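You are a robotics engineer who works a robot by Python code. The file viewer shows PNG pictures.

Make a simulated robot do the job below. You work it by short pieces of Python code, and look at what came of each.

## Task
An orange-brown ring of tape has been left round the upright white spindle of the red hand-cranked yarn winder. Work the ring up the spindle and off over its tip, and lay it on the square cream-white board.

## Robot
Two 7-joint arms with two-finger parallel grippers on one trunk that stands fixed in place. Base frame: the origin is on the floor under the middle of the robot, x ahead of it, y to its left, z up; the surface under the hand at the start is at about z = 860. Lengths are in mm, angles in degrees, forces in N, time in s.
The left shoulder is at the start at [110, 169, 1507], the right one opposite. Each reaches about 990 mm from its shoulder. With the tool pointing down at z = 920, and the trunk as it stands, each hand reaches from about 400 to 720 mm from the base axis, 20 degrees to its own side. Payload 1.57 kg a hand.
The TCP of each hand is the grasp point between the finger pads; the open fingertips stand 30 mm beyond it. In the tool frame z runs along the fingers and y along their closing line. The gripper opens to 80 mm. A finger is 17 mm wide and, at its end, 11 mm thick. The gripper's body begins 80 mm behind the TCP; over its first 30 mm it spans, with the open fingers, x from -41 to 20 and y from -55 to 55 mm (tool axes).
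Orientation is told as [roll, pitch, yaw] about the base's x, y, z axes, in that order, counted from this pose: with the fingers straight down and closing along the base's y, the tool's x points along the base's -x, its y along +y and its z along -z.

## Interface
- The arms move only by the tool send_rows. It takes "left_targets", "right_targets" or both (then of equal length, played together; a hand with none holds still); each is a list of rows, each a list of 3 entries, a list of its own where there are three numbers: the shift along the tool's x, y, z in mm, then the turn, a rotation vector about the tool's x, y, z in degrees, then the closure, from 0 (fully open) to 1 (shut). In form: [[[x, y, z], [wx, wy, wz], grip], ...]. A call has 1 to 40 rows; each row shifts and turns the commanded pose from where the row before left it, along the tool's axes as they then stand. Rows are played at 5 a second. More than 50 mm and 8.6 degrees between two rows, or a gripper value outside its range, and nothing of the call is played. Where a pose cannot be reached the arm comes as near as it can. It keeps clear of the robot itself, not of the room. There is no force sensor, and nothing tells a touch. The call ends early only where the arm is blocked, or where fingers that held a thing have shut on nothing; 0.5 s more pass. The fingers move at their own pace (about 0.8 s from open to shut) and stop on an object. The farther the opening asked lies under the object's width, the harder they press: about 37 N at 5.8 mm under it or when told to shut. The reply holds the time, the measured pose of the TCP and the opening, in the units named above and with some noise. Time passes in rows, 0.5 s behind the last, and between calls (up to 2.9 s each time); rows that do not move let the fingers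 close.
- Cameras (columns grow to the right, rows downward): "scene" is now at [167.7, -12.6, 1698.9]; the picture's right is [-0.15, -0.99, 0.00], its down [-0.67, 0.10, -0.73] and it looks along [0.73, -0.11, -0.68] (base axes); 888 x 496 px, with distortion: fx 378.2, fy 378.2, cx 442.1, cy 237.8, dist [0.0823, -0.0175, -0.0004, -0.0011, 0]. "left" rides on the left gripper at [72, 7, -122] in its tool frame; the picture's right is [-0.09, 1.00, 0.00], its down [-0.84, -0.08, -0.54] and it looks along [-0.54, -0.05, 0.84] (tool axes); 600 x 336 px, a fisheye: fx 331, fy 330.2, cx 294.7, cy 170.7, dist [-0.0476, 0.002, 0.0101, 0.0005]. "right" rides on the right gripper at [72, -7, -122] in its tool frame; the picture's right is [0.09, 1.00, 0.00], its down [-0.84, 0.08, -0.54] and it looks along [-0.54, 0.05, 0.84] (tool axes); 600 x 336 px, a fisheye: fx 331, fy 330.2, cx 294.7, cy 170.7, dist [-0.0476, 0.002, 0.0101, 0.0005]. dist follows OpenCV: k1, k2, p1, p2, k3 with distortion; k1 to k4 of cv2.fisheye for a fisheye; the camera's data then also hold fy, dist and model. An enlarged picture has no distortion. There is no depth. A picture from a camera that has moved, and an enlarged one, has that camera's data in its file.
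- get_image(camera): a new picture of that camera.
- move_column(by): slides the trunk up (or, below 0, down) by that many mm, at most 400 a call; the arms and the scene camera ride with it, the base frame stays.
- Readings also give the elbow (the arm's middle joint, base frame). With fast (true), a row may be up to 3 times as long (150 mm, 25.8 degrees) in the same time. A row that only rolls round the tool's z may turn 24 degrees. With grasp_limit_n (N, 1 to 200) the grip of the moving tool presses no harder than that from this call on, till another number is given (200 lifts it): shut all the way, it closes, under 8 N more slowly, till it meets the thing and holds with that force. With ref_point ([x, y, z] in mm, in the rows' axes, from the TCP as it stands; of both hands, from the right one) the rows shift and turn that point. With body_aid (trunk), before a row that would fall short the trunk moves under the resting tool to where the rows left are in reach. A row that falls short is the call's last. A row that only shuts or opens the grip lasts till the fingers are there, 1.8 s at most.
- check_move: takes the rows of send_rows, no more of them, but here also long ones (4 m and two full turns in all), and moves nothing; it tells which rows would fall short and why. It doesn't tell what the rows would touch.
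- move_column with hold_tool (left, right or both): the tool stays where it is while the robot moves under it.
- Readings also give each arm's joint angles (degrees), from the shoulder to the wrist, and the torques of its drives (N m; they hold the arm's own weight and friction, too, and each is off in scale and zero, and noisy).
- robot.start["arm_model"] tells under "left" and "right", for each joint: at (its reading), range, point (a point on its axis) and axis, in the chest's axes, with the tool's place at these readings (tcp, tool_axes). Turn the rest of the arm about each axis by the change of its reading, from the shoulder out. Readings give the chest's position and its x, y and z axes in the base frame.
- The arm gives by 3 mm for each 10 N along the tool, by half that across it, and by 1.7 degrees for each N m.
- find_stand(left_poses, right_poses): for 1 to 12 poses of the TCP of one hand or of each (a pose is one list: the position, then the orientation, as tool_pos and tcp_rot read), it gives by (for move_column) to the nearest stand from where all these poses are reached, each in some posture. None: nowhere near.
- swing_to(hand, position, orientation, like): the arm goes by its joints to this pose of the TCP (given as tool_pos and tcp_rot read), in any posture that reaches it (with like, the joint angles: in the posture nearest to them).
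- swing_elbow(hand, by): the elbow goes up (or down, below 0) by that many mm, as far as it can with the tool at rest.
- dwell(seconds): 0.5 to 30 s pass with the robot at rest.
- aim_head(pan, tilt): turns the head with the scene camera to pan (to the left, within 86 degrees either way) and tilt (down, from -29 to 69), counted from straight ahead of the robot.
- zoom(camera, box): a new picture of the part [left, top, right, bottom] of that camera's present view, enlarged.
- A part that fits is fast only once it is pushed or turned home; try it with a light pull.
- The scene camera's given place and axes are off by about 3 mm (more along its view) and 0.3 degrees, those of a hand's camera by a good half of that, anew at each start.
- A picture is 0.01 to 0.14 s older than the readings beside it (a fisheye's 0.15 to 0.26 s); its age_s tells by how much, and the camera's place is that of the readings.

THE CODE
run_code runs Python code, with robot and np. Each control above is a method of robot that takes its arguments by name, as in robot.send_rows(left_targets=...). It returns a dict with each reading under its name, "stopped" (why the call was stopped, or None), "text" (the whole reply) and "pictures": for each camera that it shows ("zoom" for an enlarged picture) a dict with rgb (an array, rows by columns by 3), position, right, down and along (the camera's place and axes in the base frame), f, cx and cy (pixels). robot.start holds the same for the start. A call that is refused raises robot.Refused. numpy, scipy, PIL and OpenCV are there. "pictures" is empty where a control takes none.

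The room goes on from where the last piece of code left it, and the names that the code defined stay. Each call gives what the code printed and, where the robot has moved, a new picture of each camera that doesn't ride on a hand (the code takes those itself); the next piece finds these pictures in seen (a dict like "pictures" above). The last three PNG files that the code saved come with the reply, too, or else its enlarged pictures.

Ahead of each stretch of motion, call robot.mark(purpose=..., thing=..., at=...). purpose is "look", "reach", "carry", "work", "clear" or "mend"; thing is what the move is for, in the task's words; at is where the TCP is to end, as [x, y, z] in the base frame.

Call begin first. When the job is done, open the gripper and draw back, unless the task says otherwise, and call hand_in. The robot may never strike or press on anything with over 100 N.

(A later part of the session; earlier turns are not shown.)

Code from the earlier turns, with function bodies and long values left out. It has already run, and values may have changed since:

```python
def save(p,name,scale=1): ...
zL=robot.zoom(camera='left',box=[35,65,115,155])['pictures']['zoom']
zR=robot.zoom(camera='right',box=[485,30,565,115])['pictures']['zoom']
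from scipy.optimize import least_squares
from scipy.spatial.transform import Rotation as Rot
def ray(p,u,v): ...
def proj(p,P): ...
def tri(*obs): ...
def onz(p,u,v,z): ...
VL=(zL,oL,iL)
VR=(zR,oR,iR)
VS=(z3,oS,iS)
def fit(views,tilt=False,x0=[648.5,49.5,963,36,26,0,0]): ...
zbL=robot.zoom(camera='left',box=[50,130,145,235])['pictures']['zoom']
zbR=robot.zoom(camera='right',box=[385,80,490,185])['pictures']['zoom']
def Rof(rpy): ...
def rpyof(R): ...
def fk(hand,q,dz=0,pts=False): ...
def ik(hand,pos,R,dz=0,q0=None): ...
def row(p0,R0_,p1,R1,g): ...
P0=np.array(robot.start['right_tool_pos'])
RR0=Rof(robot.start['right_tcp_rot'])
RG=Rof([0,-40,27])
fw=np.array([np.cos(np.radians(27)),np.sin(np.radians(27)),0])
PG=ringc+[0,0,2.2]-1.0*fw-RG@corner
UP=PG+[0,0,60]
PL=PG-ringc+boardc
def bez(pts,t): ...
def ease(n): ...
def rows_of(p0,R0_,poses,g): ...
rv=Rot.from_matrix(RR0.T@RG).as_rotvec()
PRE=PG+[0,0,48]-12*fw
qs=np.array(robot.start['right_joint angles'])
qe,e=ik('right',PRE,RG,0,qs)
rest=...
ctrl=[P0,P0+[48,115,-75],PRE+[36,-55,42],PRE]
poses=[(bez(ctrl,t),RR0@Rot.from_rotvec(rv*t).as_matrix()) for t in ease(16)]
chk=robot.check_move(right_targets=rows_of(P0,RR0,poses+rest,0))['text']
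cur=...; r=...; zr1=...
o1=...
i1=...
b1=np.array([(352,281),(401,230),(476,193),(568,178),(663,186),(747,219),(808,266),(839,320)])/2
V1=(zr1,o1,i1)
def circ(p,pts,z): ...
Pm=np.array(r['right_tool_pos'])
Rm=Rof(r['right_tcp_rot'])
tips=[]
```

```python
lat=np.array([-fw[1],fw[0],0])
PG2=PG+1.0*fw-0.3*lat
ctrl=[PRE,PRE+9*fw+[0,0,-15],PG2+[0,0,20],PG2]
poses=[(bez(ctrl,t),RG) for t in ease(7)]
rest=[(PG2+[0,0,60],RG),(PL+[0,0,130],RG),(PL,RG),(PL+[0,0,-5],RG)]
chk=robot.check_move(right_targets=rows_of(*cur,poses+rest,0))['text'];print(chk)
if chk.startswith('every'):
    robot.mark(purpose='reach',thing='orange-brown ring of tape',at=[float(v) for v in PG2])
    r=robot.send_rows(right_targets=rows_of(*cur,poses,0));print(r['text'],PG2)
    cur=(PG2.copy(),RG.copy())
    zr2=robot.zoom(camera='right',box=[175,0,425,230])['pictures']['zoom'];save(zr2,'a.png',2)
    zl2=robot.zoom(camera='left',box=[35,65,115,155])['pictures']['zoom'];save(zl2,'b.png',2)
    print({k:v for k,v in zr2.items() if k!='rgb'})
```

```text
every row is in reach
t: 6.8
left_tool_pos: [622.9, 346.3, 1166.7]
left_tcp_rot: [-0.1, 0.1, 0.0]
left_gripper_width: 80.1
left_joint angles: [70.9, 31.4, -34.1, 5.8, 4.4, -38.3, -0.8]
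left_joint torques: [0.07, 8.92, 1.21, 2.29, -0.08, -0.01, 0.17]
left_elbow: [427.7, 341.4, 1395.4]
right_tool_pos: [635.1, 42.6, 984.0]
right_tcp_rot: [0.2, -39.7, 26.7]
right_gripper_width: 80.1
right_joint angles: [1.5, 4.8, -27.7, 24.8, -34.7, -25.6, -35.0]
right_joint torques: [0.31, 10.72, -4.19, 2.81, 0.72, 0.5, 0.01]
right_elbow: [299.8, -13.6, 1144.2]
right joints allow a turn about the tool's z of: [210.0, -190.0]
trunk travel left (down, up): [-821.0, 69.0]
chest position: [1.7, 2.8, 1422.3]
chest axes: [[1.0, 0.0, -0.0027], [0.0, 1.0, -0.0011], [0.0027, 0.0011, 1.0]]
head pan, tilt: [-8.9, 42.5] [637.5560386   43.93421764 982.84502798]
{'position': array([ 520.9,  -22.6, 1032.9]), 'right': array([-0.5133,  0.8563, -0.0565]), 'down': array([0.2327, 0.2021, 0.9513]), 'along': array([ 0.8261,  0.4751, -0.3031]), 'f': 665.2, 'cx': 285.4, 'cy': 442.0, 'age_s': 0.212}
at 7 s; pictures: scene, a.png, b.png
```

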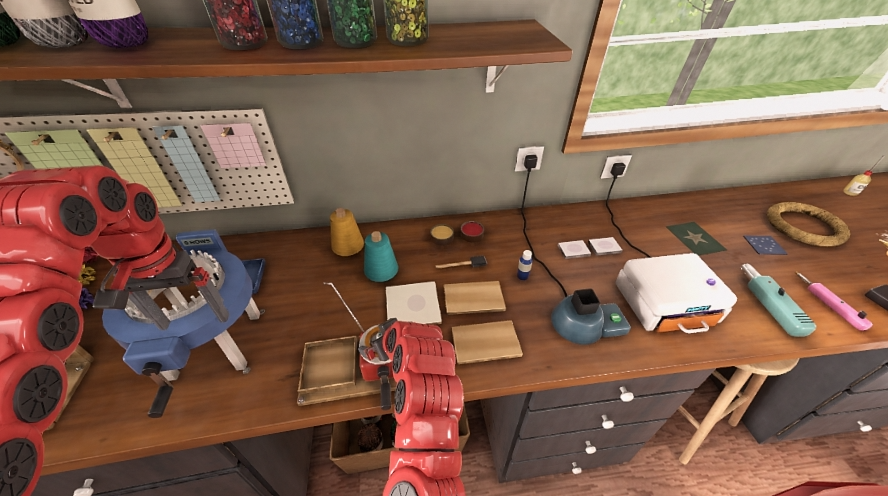

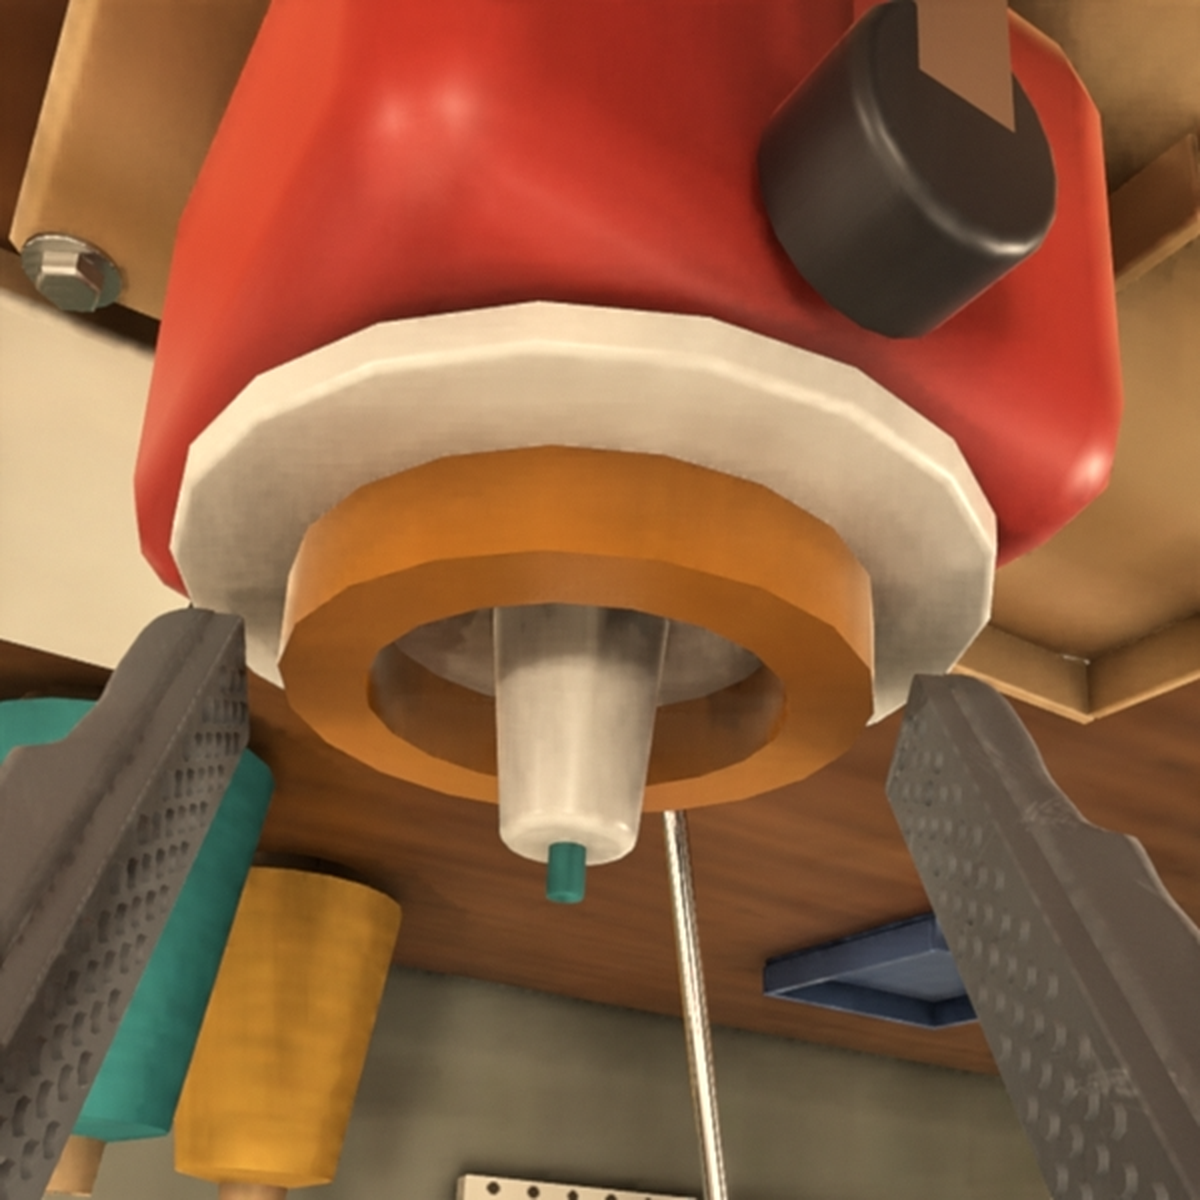

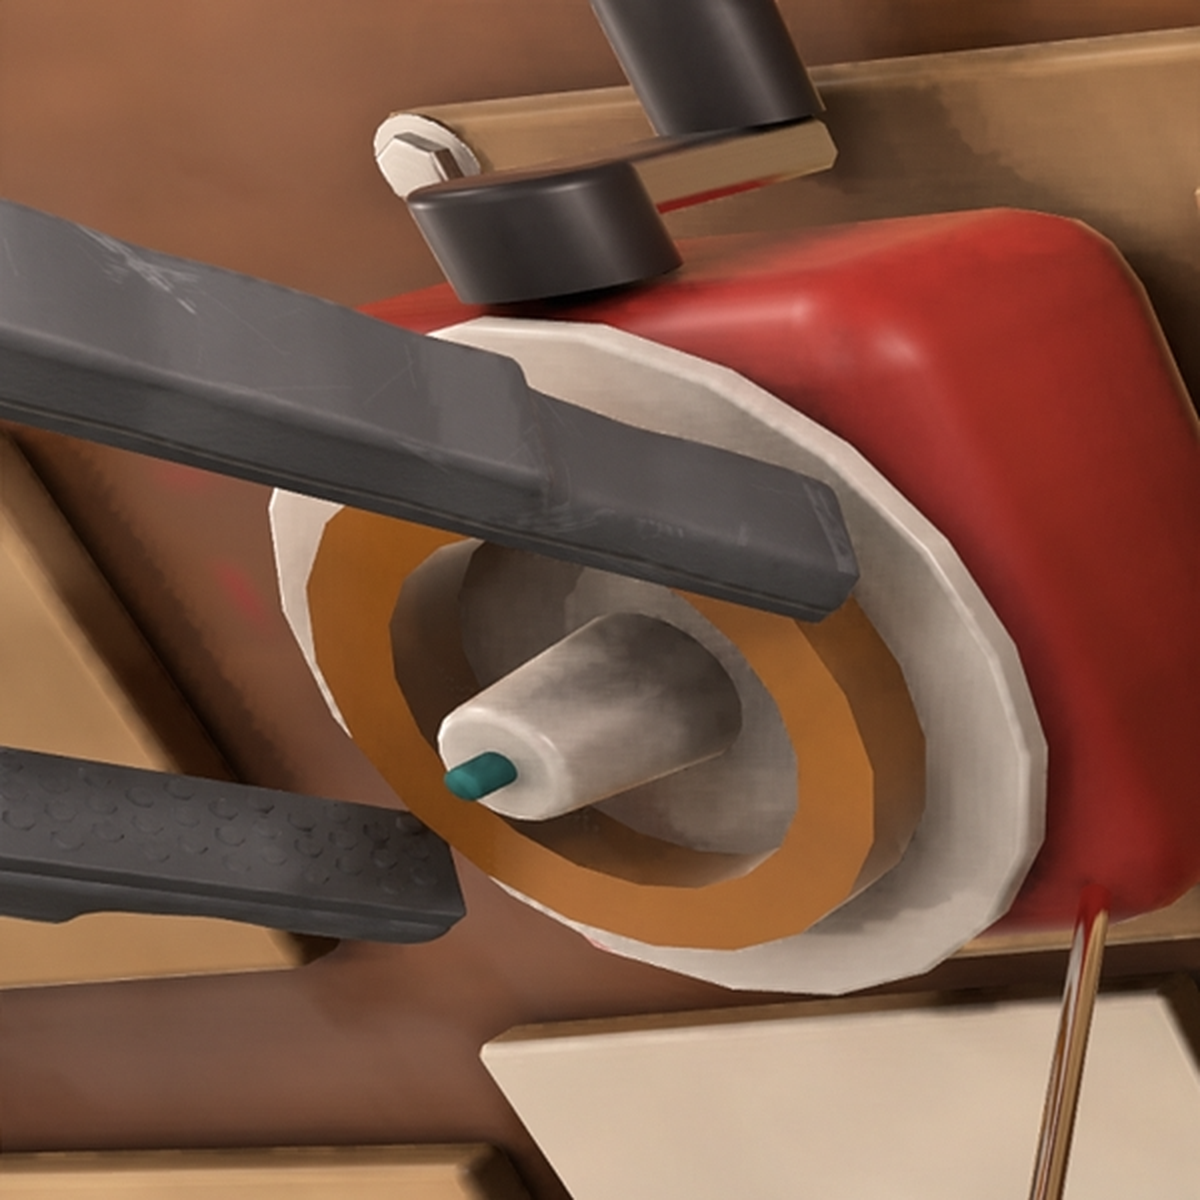

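```python
o2=np.array([(278,665),(297,622),(353,585),(444,559),(555,551),(671,561),(775,588),(845,628),(874,674),(869,716),(840,752),(790,785),(716,805),(440,788),(375,765),(321,737),(288,703)])/2
b2=np.array([(303,533),(357,487),(446,456),(555,445),(671,455),(772,485),(840,532),(871,578)])/2
for z in (962,963,964,965,966): print(z,circ(zr2,o2,z),circ(zr2,b2,z-12))
print('fingertip +y low corner',tri((zr2,915/2,675/2),(zL,835/2,485/2)))
print('fingertip -y upper corner',tri((zr2,250/2,738/2),(zL,470/2,908/2)))
off=np.array([zr1[k] for k in ('right','down','along')])@(np.mean(tips,0)-zr1['position'])
print('tip mid',zr2['position']+np.array([zr2[k] for k in ('right','down','along')]).T@off)
```

```text
962 [651.8  52.1  36.3] [652.1  52.2  36.6]
963 [650.   51.1  35.7] [650.5  51.3  36.2]
964 [648.2  50.   35.2] [649.   50.4  35.7]
965 [646.3  48.9  34.7] [647.4  49.5  35.3]
966 [644.5  47.9  34.2] [645.8  48.6  34.9]
fingertip +y low corner (array([625.9,  87.9, 954.5]), [3.5, 3.5])
fingertip -y upper corner (array([673.6,  18.1, 967.8]), [0.0, 0.0])
tip mid [646.33299632  49.29384059 956.60118304]
at 7 s; pictures: none, as the robot has not moved
```

```python
PG3=PG2+2.5*fw+[0,0,-2.5]
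robot.mark(purpose='reach',thing='orange-brown ring of tape',at=[float(v) for v in PG3])
rows=rows_of(*cur,[(PG3,RG)],0)+[[[0,0,0],[0,0,0],1.0]]
r=robot.send_rows(right_targets=rows,grasp_limit_n=16);cur=(PG3.copy(),RG.copy())
print(r['right_tool_pos'],r['right_tcp_rot'],r['right_gripper_width'],r['stopped'],PG3)
rg=r
zr3=robot.zoom(camera='right',box=[175,0,425,230])['pictures']['zoom'];save(zr3,'a.png',2)
if 66<r['right_gripper_width']<75:
    UP=PG3+[0,0,58]
    robot.mark(purpose='work',thing='ring of tape, up the spindle and off its tip',at=[float(v) for v in UP])
    r=robot.send_rows(right_targets=rows_of(*cur,[(PG3+(UP-PG3)*t,RG) for t in ease(8)],1.0));cur=(UP.copy(),RG.copy())
    print(r['text'])
    zr4=robot.zoom(camera='right',box=[175,0,425,230])['pictures']['zoom'];save(zr4,'b.png',2)
    zl4=robot.zoom(camera='left',box=[5,55,135,225])['pictures']['zoom'];save(zl4,'c.png',2)
```

```text
[636.6, 43.1, 981.6] [-0.2, -39.9, 27.0] 70.5 None [639.78355491  45.06919389 980.34502798]
t: 10.4
left_tool_pos: [623.0, 346.3, 1166.7]
left_tcp_rot: [-0.1, 0.1, 0.0]
left_gripper_width: 80.1
left_joint angles: [70.9, 31.4, -34.1, 5.8, 4.3, -38.3, -0.8]
left_joint torques: [-0.02, 8.35, 1.12, 2.43, -0.1, -0.06, 0.19]
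left_elbow: [427.4, 340.9, 1396.7]
right_tool_pos: [636.3, 44.2, 1039.4]
right_tcp_rot: [-0.2, -39.9, 27.0]
right_gripper_width: 70.5
right_joint angles: [-4.3, 6.7, -27.8, 27.2, -38.6, -29.1, -34.4]
right_joint torques: [0.36, 10.98, -3.39, 2.75, 0.63, 0.58, 0.04]
right_elbow: [303.2, -2.7, 1169.5]
right joints allow a turn about the tool's z of: [210.0, -190.0]
trunk travel left (down, up): [-821.0, 69.0]
chest position: [1.8, 2.8, 1422.3]
chest axes: [[1.0, 0.0, -0.0027], [0.0, 1.0, -0.0011], [0.0027, 0.0011, 1.0]]
head pan, tilt: [-8.9, 42.5]
at 10 s; pictures: scene, a.png, b.png, c.png
```

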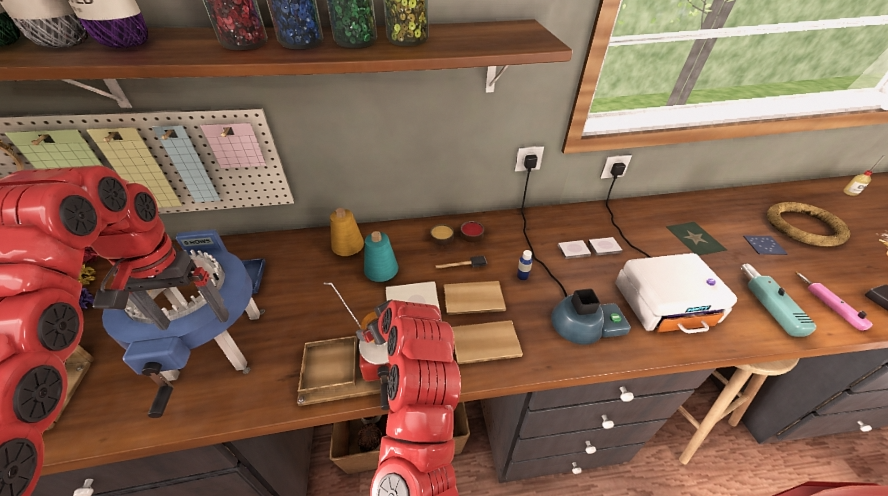

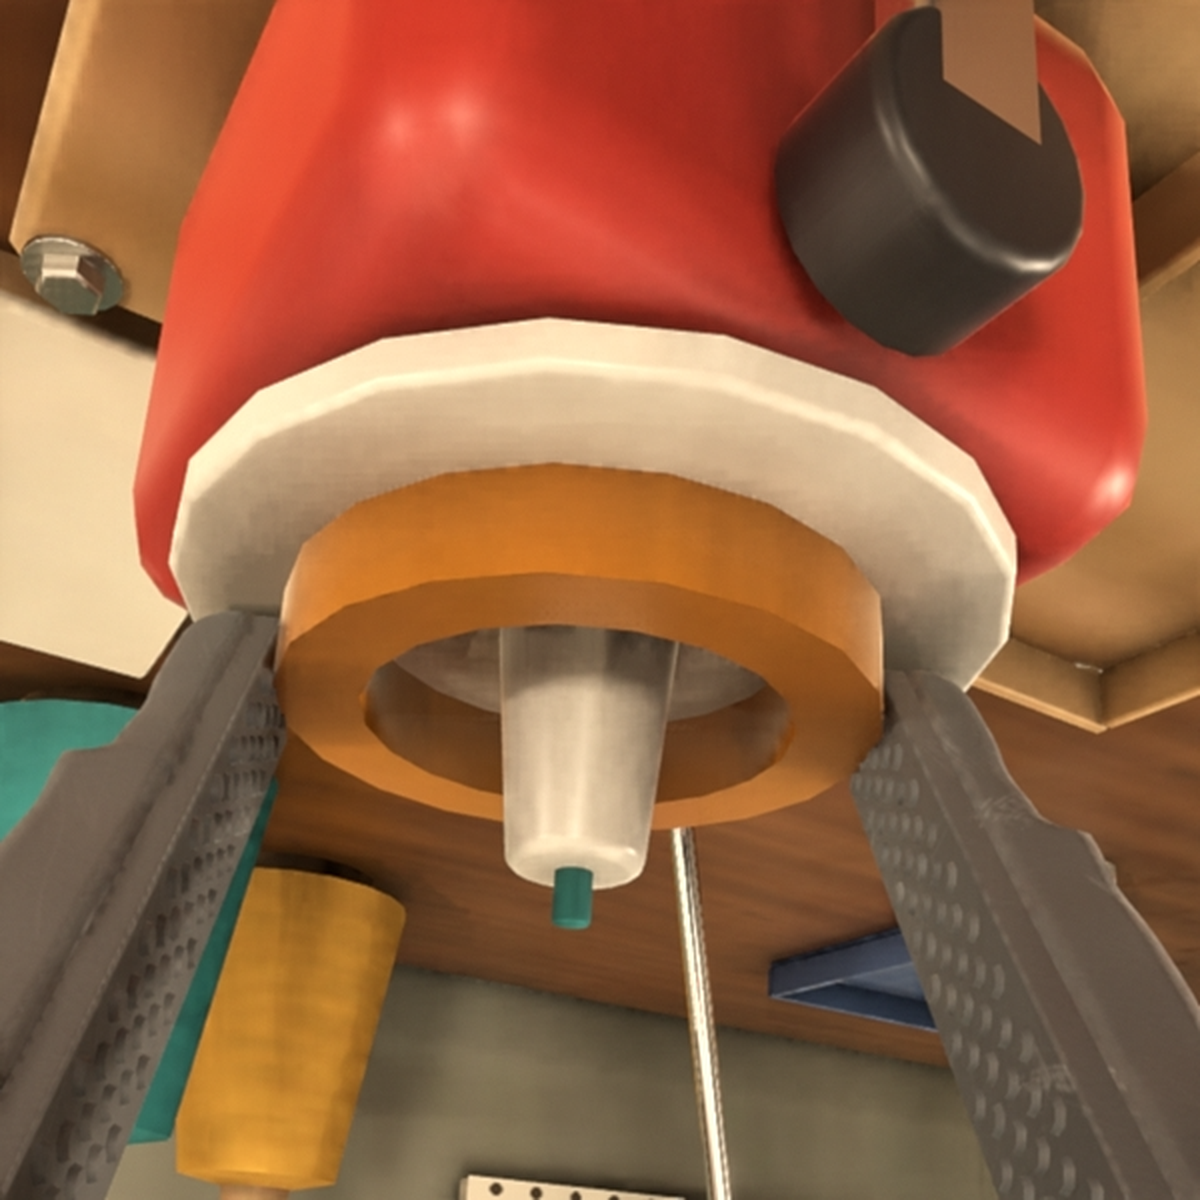

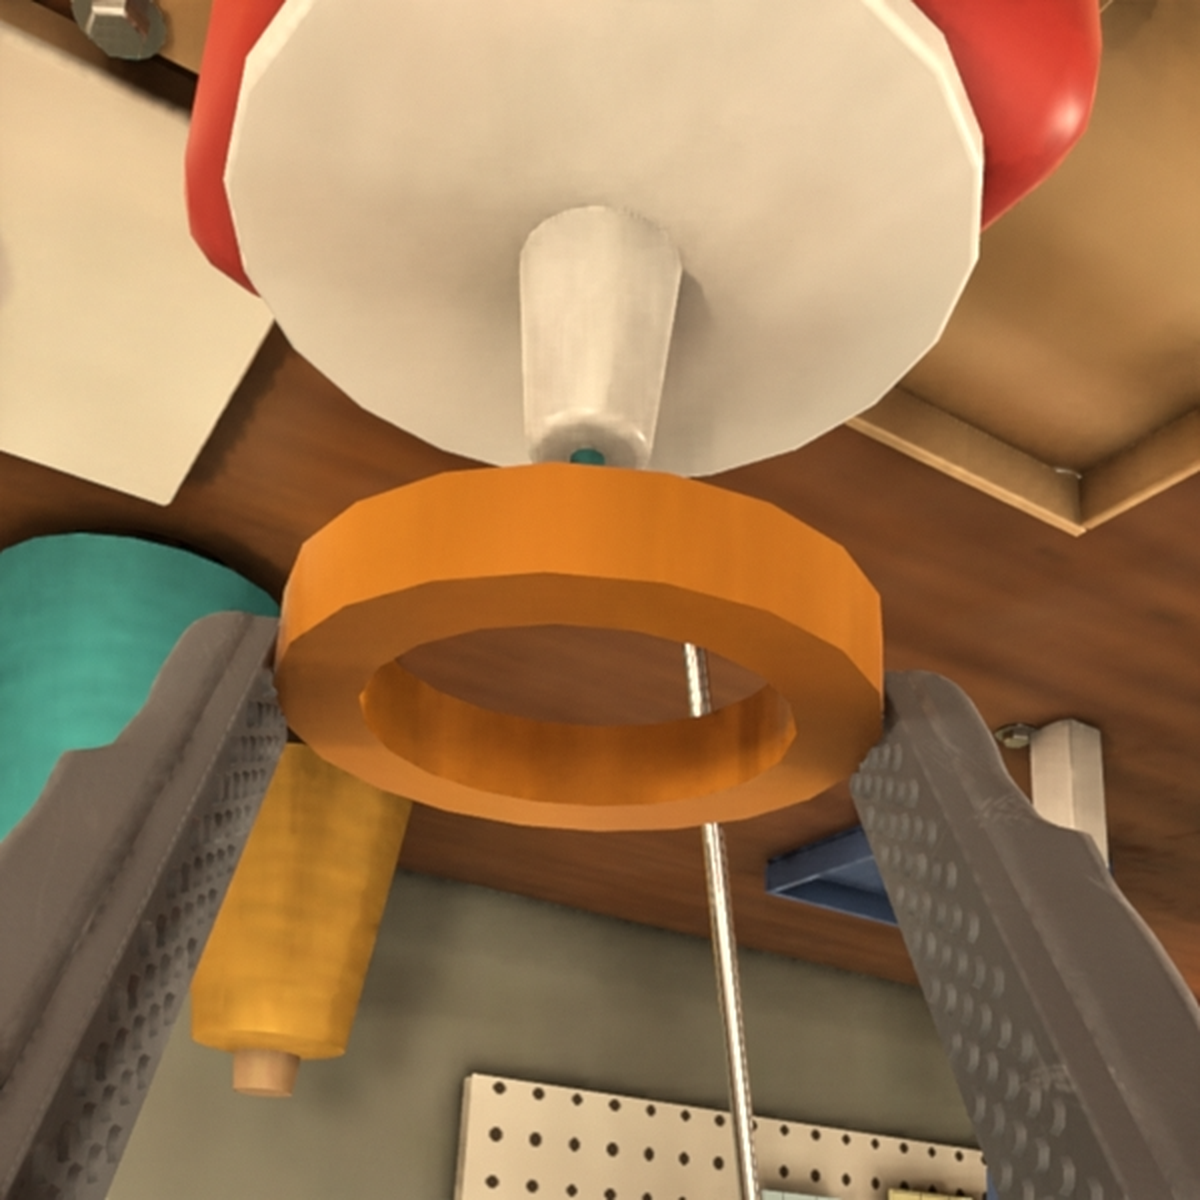

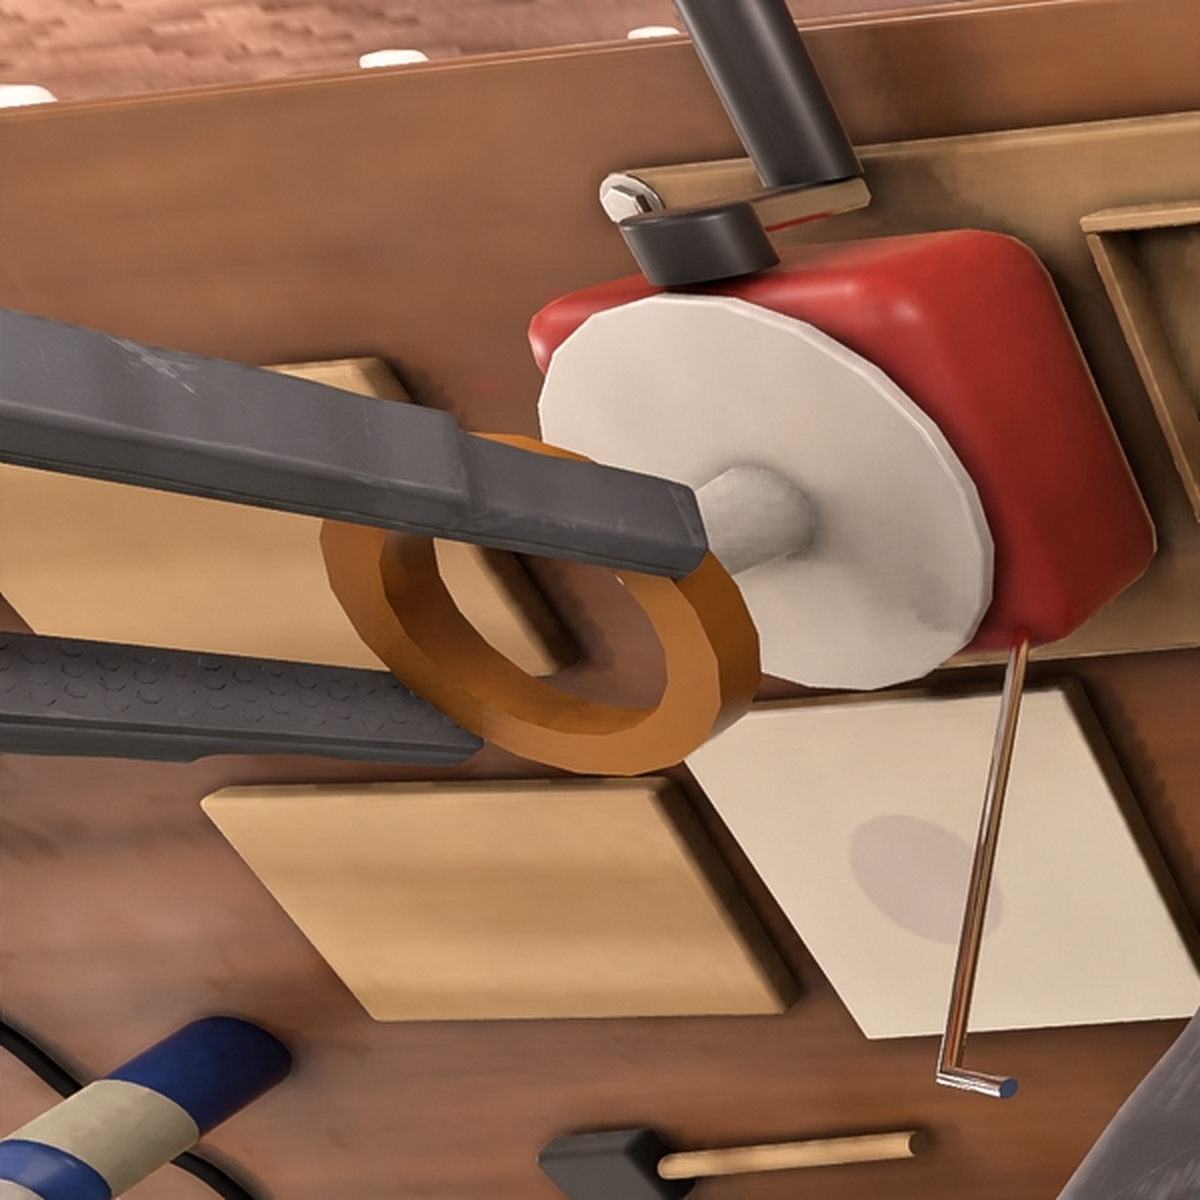

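```python
PL=PG3+np.array([804,-37,870.])-np.array([648.8,50.2,951.6])
HOV=PL+[0,0,15]
ctrl=[UP,UP+[90,-65,6],HOV+[0,0,105],HOV]
poses=[(bez(ctrl,t),RG) for t in ease(15)]
# clearance of hand to winder
hp=np.array([[x,y,z] for x in (-41,20) for y in (-55,0,55) for z in (-80,-95,-110,-130)]+[[x,y,z] for x in (-10,10) for y in (-65,65) for z in (-75,-100)]+[[9,y,z] for y in (-52,52) for z in (30,0,-30,-60)]+[[95,y,z] for y in (-30,16) for z in (-110,-150)]+[[55*np.cos(a),55*np.sin(a),z] for a in np.linspace(0,6.28,13) for z in (-130,-180,-230)])
def dbox(P,lo,hi): return np.linalg.norm(np.maximum(0,np.maximum(np.array(lo)-P,P-np.array(hi))),axis=1).min()
cl=[min(dbox(p+hp@R.T,[598,-1,860],[700,101,952]),dbox(p+hp@R.T,[638,39,950],[660,61,989])) for p,R in poses+[(PL,RG)]]
print(np.round(cl))
chk=robot.check_move(right_targets=rows_of(*cur,poses+[(PL,RG),(PL+[0,0,-4],RG)],1))['text'];print(chk)
if chk.startswith('every') and min(cl)>10:
    robot.mark(purpose='carry',thing='ring of tape to the square cream-white board',at=[float(v) for v in PL])
    r=robot.send_rows(right_targets=rows_of(*cur,poses,1.0));cur=(HOV.copy(),RG.copy())
    print(r['text'],HOV)
    zr5=robot.zoom(camera='right',box=[120,0,480,230])['pictures']['zoom'];save(zr5,'a.png',2)
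    zl5=robot.zoom(camera='left',box=[50,130,145,235])['pictures']['zoom'];save(zl5,'b.png',1.5)
    print({k:v for k,v in zr5.items() if k!='rgb'})
```

```text
[40. 34. 27. 25. 36. 50. 52. 56. 58. 57. 50. 46. 33. 24. 22. 18.]
every row is in reach
t: 14.7
left_tool_pos: [623.1, 346.0, 1166.9]
left_tcp_rot: [-0.1, 0.1, 0.0]
left_gripper_width: 80.1
left_joint angles: [71.1, 31.4, -34.2, 5.9, 4.3, -38.3, -0.8]
left_joint torques: [0.11, 8.34, 1.11, 2.34, -0.1, 0.02, 0.21]
left_elbow: [425.6, 345.9, 1393.7]
right_tool_pos: [790.3, -46.2, 912.8]
right_tcp_rot: [0.1, -39.9, 27.2]
right_gripper_width: 70.5
right_joint angles: [19.0, 21.1, -14.5, 0.6, 5.1, -10.5, -27.6]
right_joint torques: [0.44, 15.1, -2.19, 4.88, 0.24, 0.52, -0.01]
right_elbow: [473.5, -161.3, 1187.9]
right joints allow a turn about the tool's z of: [240.0, -140.0]
trunk travel left (down, up): [-821.0, 69.0]
chest position: [5.1, 1.1, 1421.2]
chest axes: [[1.0, 0.0001, -0.0033], [-0.0001, 1.0, -0.0007], [0.0033, 0.0007, 1.0]]
head pan, tilt: [-8.9, 42.5] [794.98355491 -42.13080611 913.74502798]
{'position': array([ 676.1, -112.4,  961.1]), 'right': array([-0.5187,  0.853 , -0.0582]), 'down': array([0.2263, 0.2026, 0.9527]), 'along': array([ 0.8244,  0.481 , -0.2981]), 'f': 426.9, 'cx': 288.2, 'cy': 399.4, 'age_s': 0.211}
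at 15 s; pictures: scene, a.png, b.png
```

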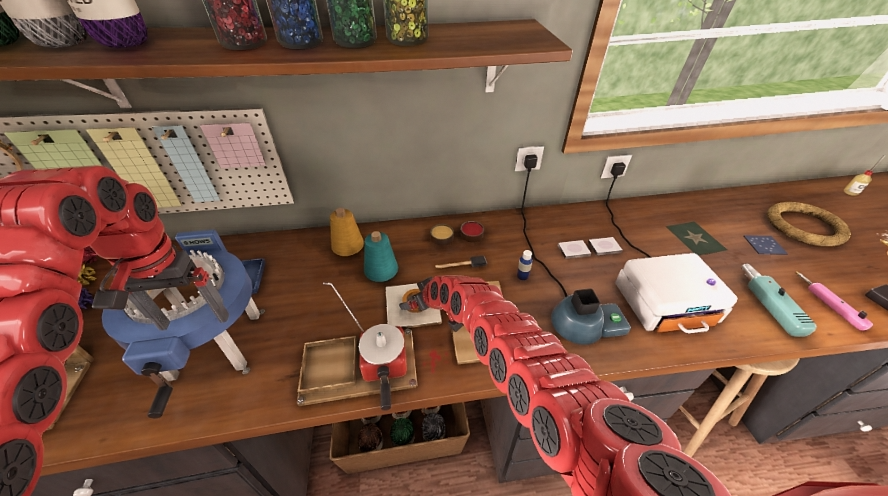

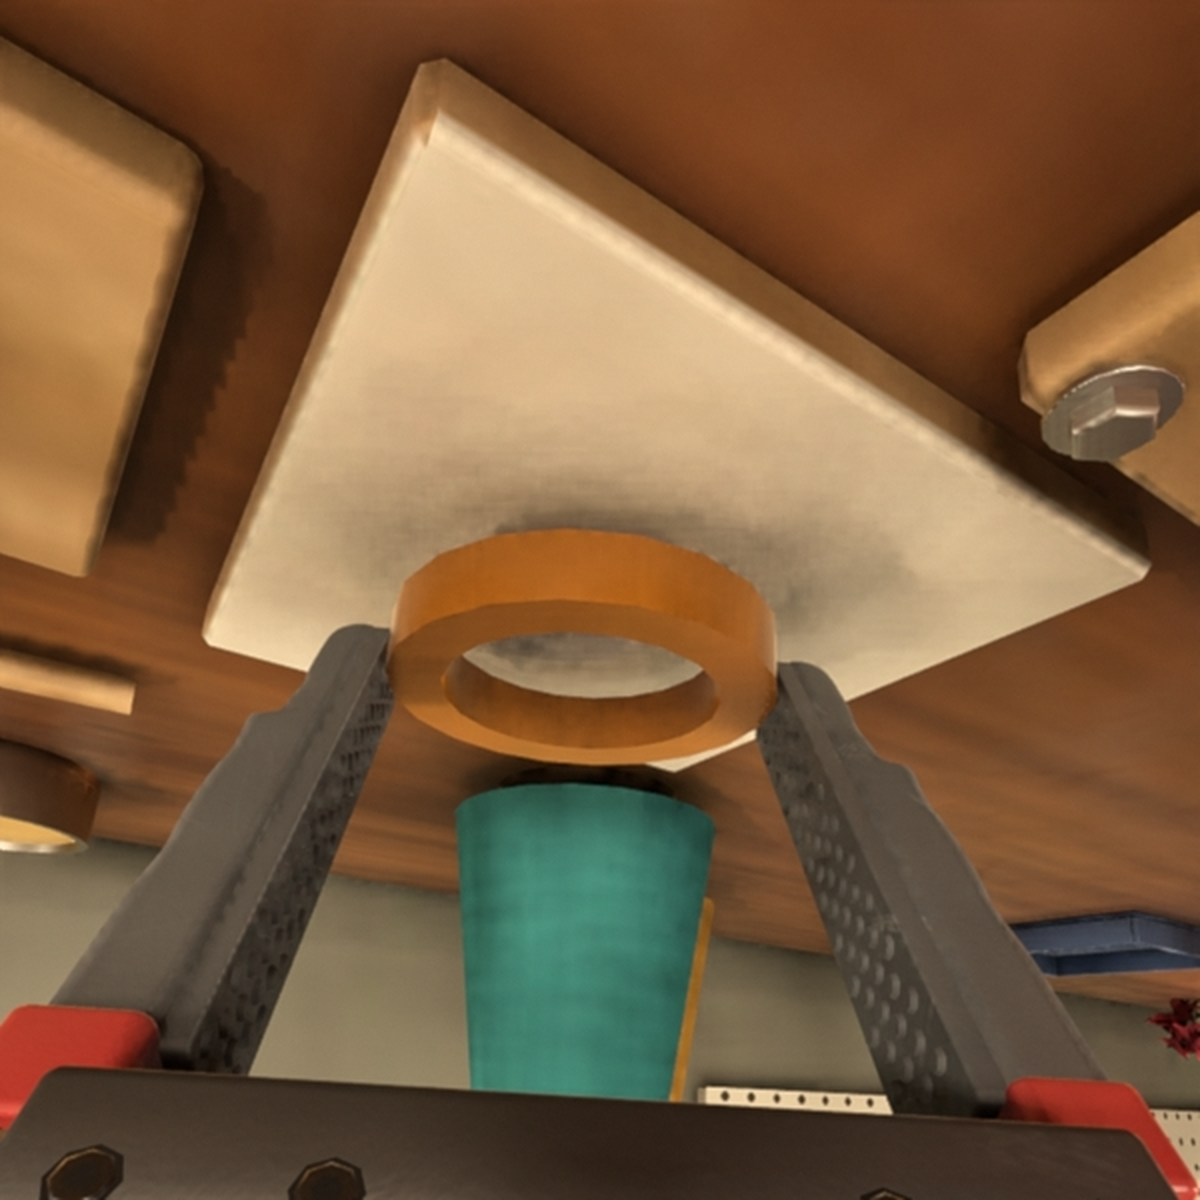

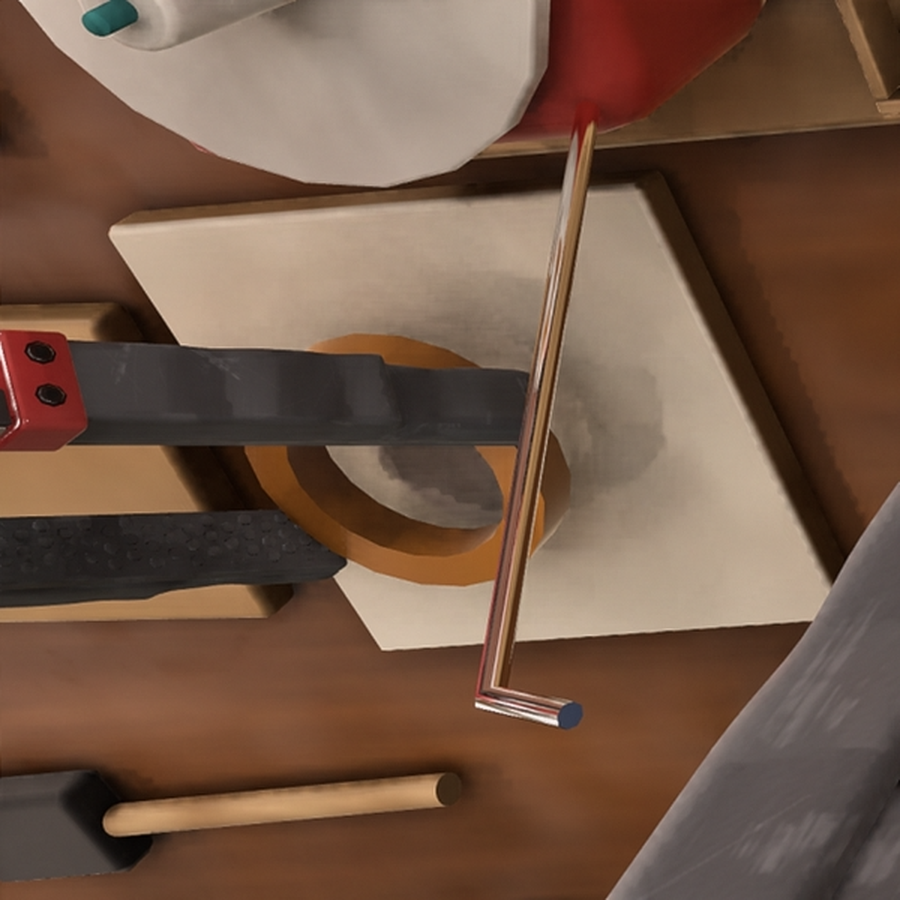

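```python
print(tri((zr5,429/2,140/2),(zbL,111/1.5,232/1.5),(zbR,196/1.5,216/1.5)))
print(tri((zr5,1144/2,576/2),(zbL,642/1.5,184/1.5),(zbR,783/1.5,268/1.5)))
print(tri((zr5,207/2,644/2),(zbL,383/1.5,648/1.5)))
print(tri((zr5,676/2,771/2),(zbR,553/1.5,769/1.5)))
for z in (868,870,872):
    C=np.array([onz(zr5,u/2,v/2,z) for u,v in ((429,140),(1144,576),(676,771),(207,644))])
    print(z,C[:,:2].round(1).tolist(),np.linalg.norm(C-np.roll(C,1,0),axis=1).round(1))
b5=np.array([(406,582),(441,554),(499,534),(569,528),(643,534),(709,554),(753,584),(775,617)])/2
o5=np.array([(390,672),(399,645),(436,622),(496,606),(568,600),(643,606),(710,623),(755,648),(777,681),(770,710),(715,750),(670,761),(617,765),(563,764),(510,757),(458,741),(419,723)])/2
for z in (882,883,884,885,886): print(z,circ(zr5,b5,z),circ(zr5,o5,z+12))
oL5=np.array([(246,460),(263,497),(296,530),(339,557),(389,577),(439,586),(485,582),(536,544),(545,509)])/1.5
print(fit([(zr5,o5,[]),(zl5,oL5,[])],x0=[803,-38,896,36,26,0,0]))
print(zr3['position'],zr5['position'],zr5['position']-zr3['position'])
```

```text
(array([740.6, -97.3, 871.5]), [0.5, 0.5, 0.5])
(array([740.4,  39.7, 870.7]), [0.8, 0.9, 0.8])
(array([877.1, -97.4, 872.2]), [0.0, 0.0])
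(array([877. ,  39.4, 871.8]), [0.6, 0.6])
868 [[743.4, -96.3], [743.0, 45.9], [885.8, 46.7], [886.6, -96.7]] [143.3 142.1 142.8 143.4]
870 [[741.9, -96.6], [741.5, 42.5], [881.3, 43.2], [882.1, -97.0]] [140.2 139.1 139.7 140.3]
872 [[740.5, -97.0], [740.1, 39.1], [876.8, 39.8], [877.6, -97.4]] [137.1 136.  136.7 137.2]
882 [805.2 -37.2  36.3] [806.9 -36.3  37.1]
883 [803.5 -38.2  35.8] [804.9 -37.5  36.5]
884 [801.9 -39.1  35.4] [803.  -38.6  36. ]
885 [800.3 -40.1  34.9] [801.  -39.7  35.4]
886 [798.6 -41.   34.4] [799.1 -40.9  34.9]
(array([802.02, -39.72, 896.64,  35.9 ,  26.  ,   0.  ,   0.  ]), np.float64(0.66))
[ 522.9  -23.4 1029.2] [ 676.1 -112.4  961.1] [153.2 -89.  -68.1]
at 15 s; pictures: none, as the robot has not moved
```

```python
PL2=HOV+[3,2,-13]
OUT=PL2+[0,0,135]-45*fw+[0,-45,0]
ctrl=[PL2,PL2+[0,0,70],OUT]
outposes=[(bez(ctrl,t),RG) for t in ease(9)]
down=[(HOV+np.array([3*min(1,1.5*t),2*min(1,1.5*t),-13*t]),RG) for t in ease(4)]
chk=robot.check_move(right_targets=rows_of(*cur,down+outposes,1))['text'];print(chk)
if chk.startswith('every'):
    robot.mark(purpose='carry',thing='ring of tape onto the square cream-white board',at=[float(v) for v in PL2])
    r=robot.send_rows(right_targets=rows_of(*cur,down,1.0));cur=(PL2.copy(),RG.copy())
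    print(r['right_tool_pos'],r['right_tcp_rot'],r['right_gripper_width'],r['right_joint torques'],r['stopped'])
    zr6=robot.zoom(camera='right',box=[120,0,480,230])['pictures']['zoom'];save(zr6,'a.png',1.5);print(zr6['position'])
    if r['stopped'] is None and r['right_tool_pos'][2]<902.5:
        robot.mark(purpose='clear',thing='ring of tape',at=[float(v) for v in OUT])
        r=robot.send_rows(right_targets=[[[0,0,0],[0,0,0],0.0]]+rows_of(*cur,outposes,0.0));cur=(OUT.copy(),RG.copy())
        print(r['text'])
        zl7=robot.zoom(camera='left',box=[50,130,145,235])['pictures']['zoom'];save(zl7,'b.png',1.5)
        zs7=robot.zoom(camera='scene',box=[280,200,550,430])['pictures']['zoom'];save(zs7,'c.png',1.5)
```

```text
every row is in reach
[795.1, -41.4, 901.4] [-0.1, -39.9, 27.0] 70.5 [-0.17, 8.08, -1.21, -0.03, 0.24, -1.66, 0.04] None
[ 678.9 -108.   949.5]
t: 19.8
left_tool_pos: [623.0, 345.9, 1166.8]
left_tcp_rot: [-0.1, 0.1, 0.0]
left_gripper_width: 80.1
left_joint angles: [71.1, 31.4, -34.3, 5.8, 4.2, -38.2, -0.8]
left_joint torques: [0.26, 8.41, 0.84, 2.16, -0.11, 0.07, 0.21]
left_elbow: [425.2, 342.9, 1396.4]
right_tool_pos: [755.2, -106.2, 1035.2]
right_tcp_rot: [-0.2, -40.0, 27.1]
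right_gripper_width: 80.0
right_joint angles: [31.4, 12.6, -25.5, 17.0, -16.8, -26.9, -37.0]
right_joint torques: [-0.33, 11.96, -5.19, 2.94, 0.61, 0.49, 0.0]
right_elbow: [420.6, -152.9, 1187.9]
right joints allow a turn about the tool's z of: [210.0, -140.0]
trunk travel left (down, up): [-821.0, 69.0]
chest position: [4.7, 0.6, 1422.8]
chest axes: [[1.0, 0.0, -0.0031], [0.0, 1.0, -0.0007], [0.0031, 0.0007, 1.0]]
head pan, tilt: [-8.9, 42.5]
at 20 s; pictures: scene, a.png, b.png, c.png
```

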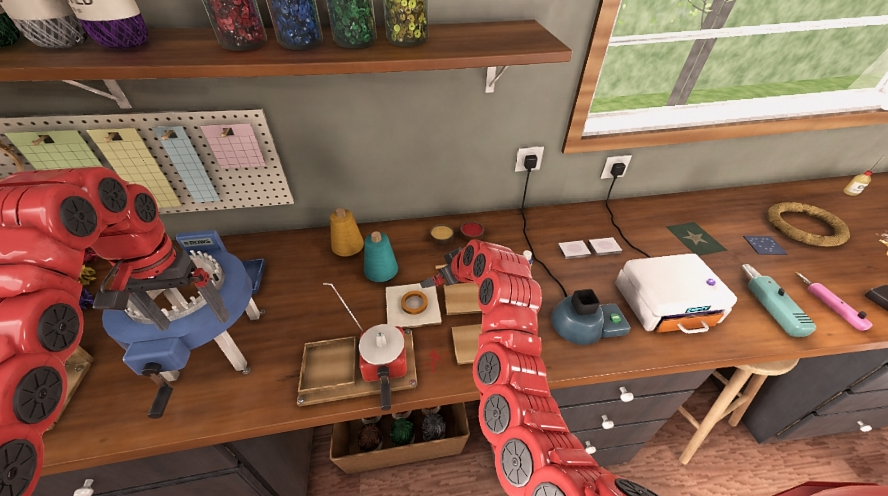

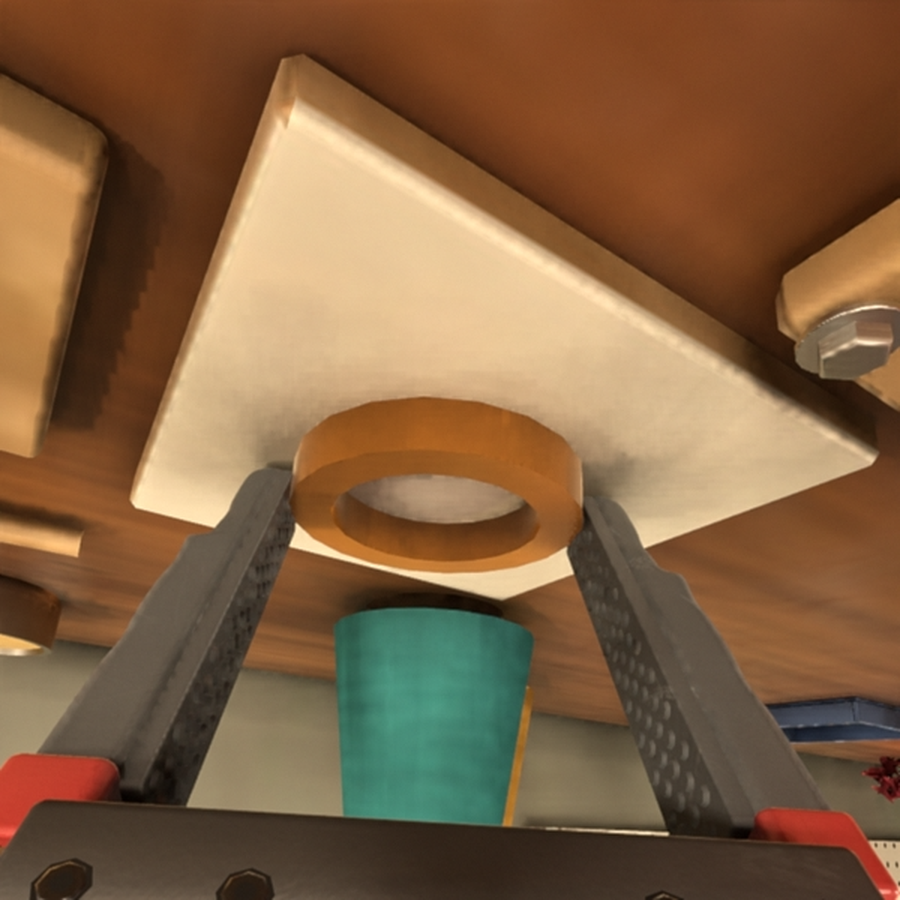

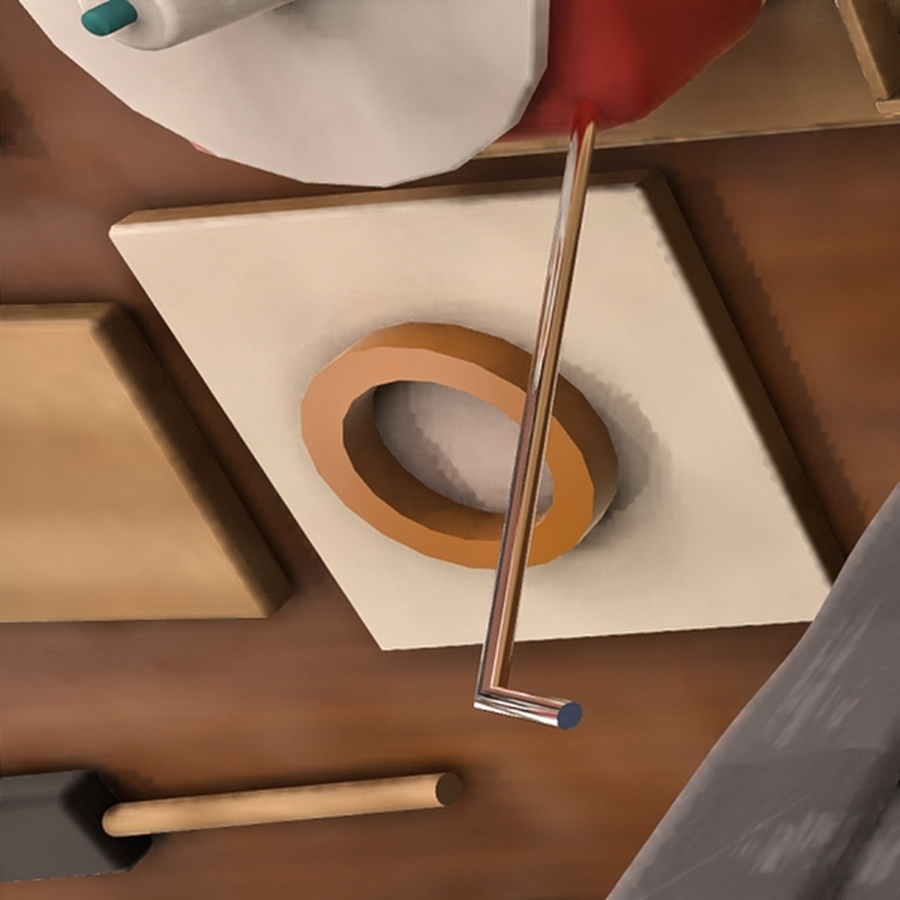

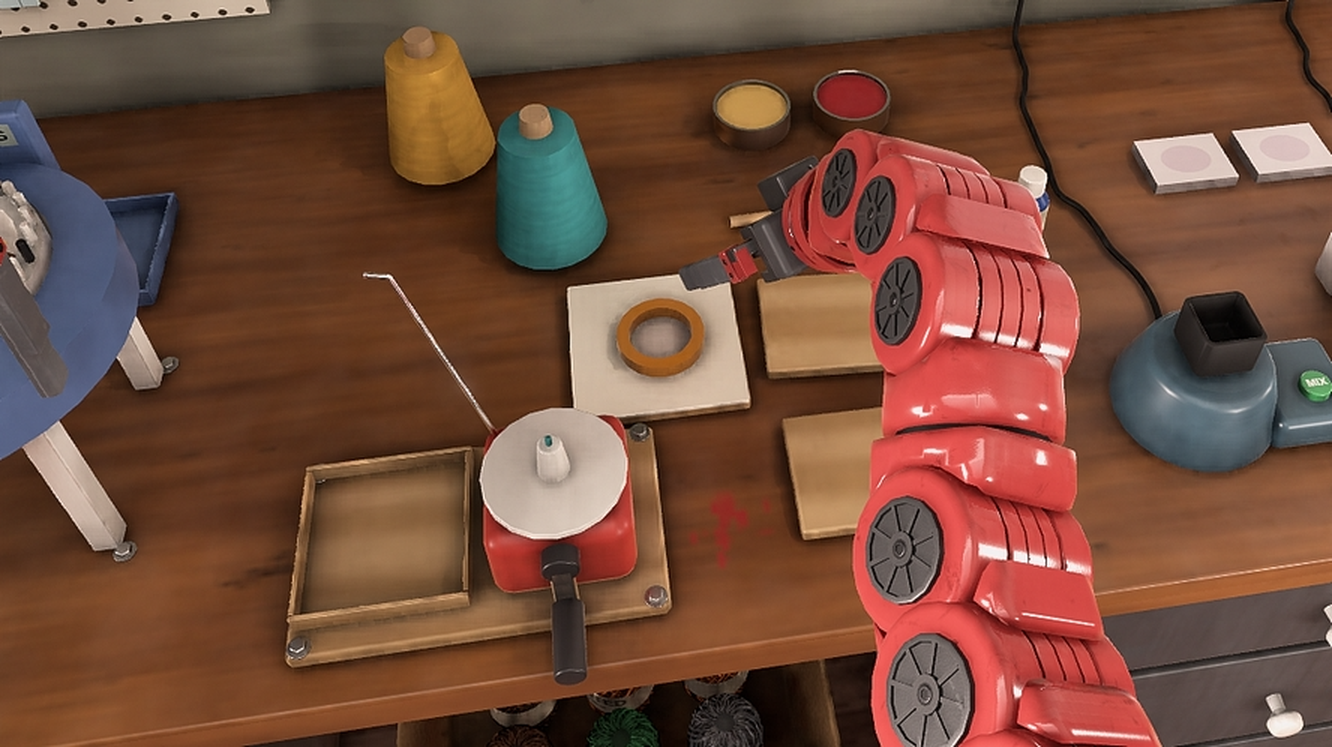

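Request:
hand_in()

```text
Handed in.
```

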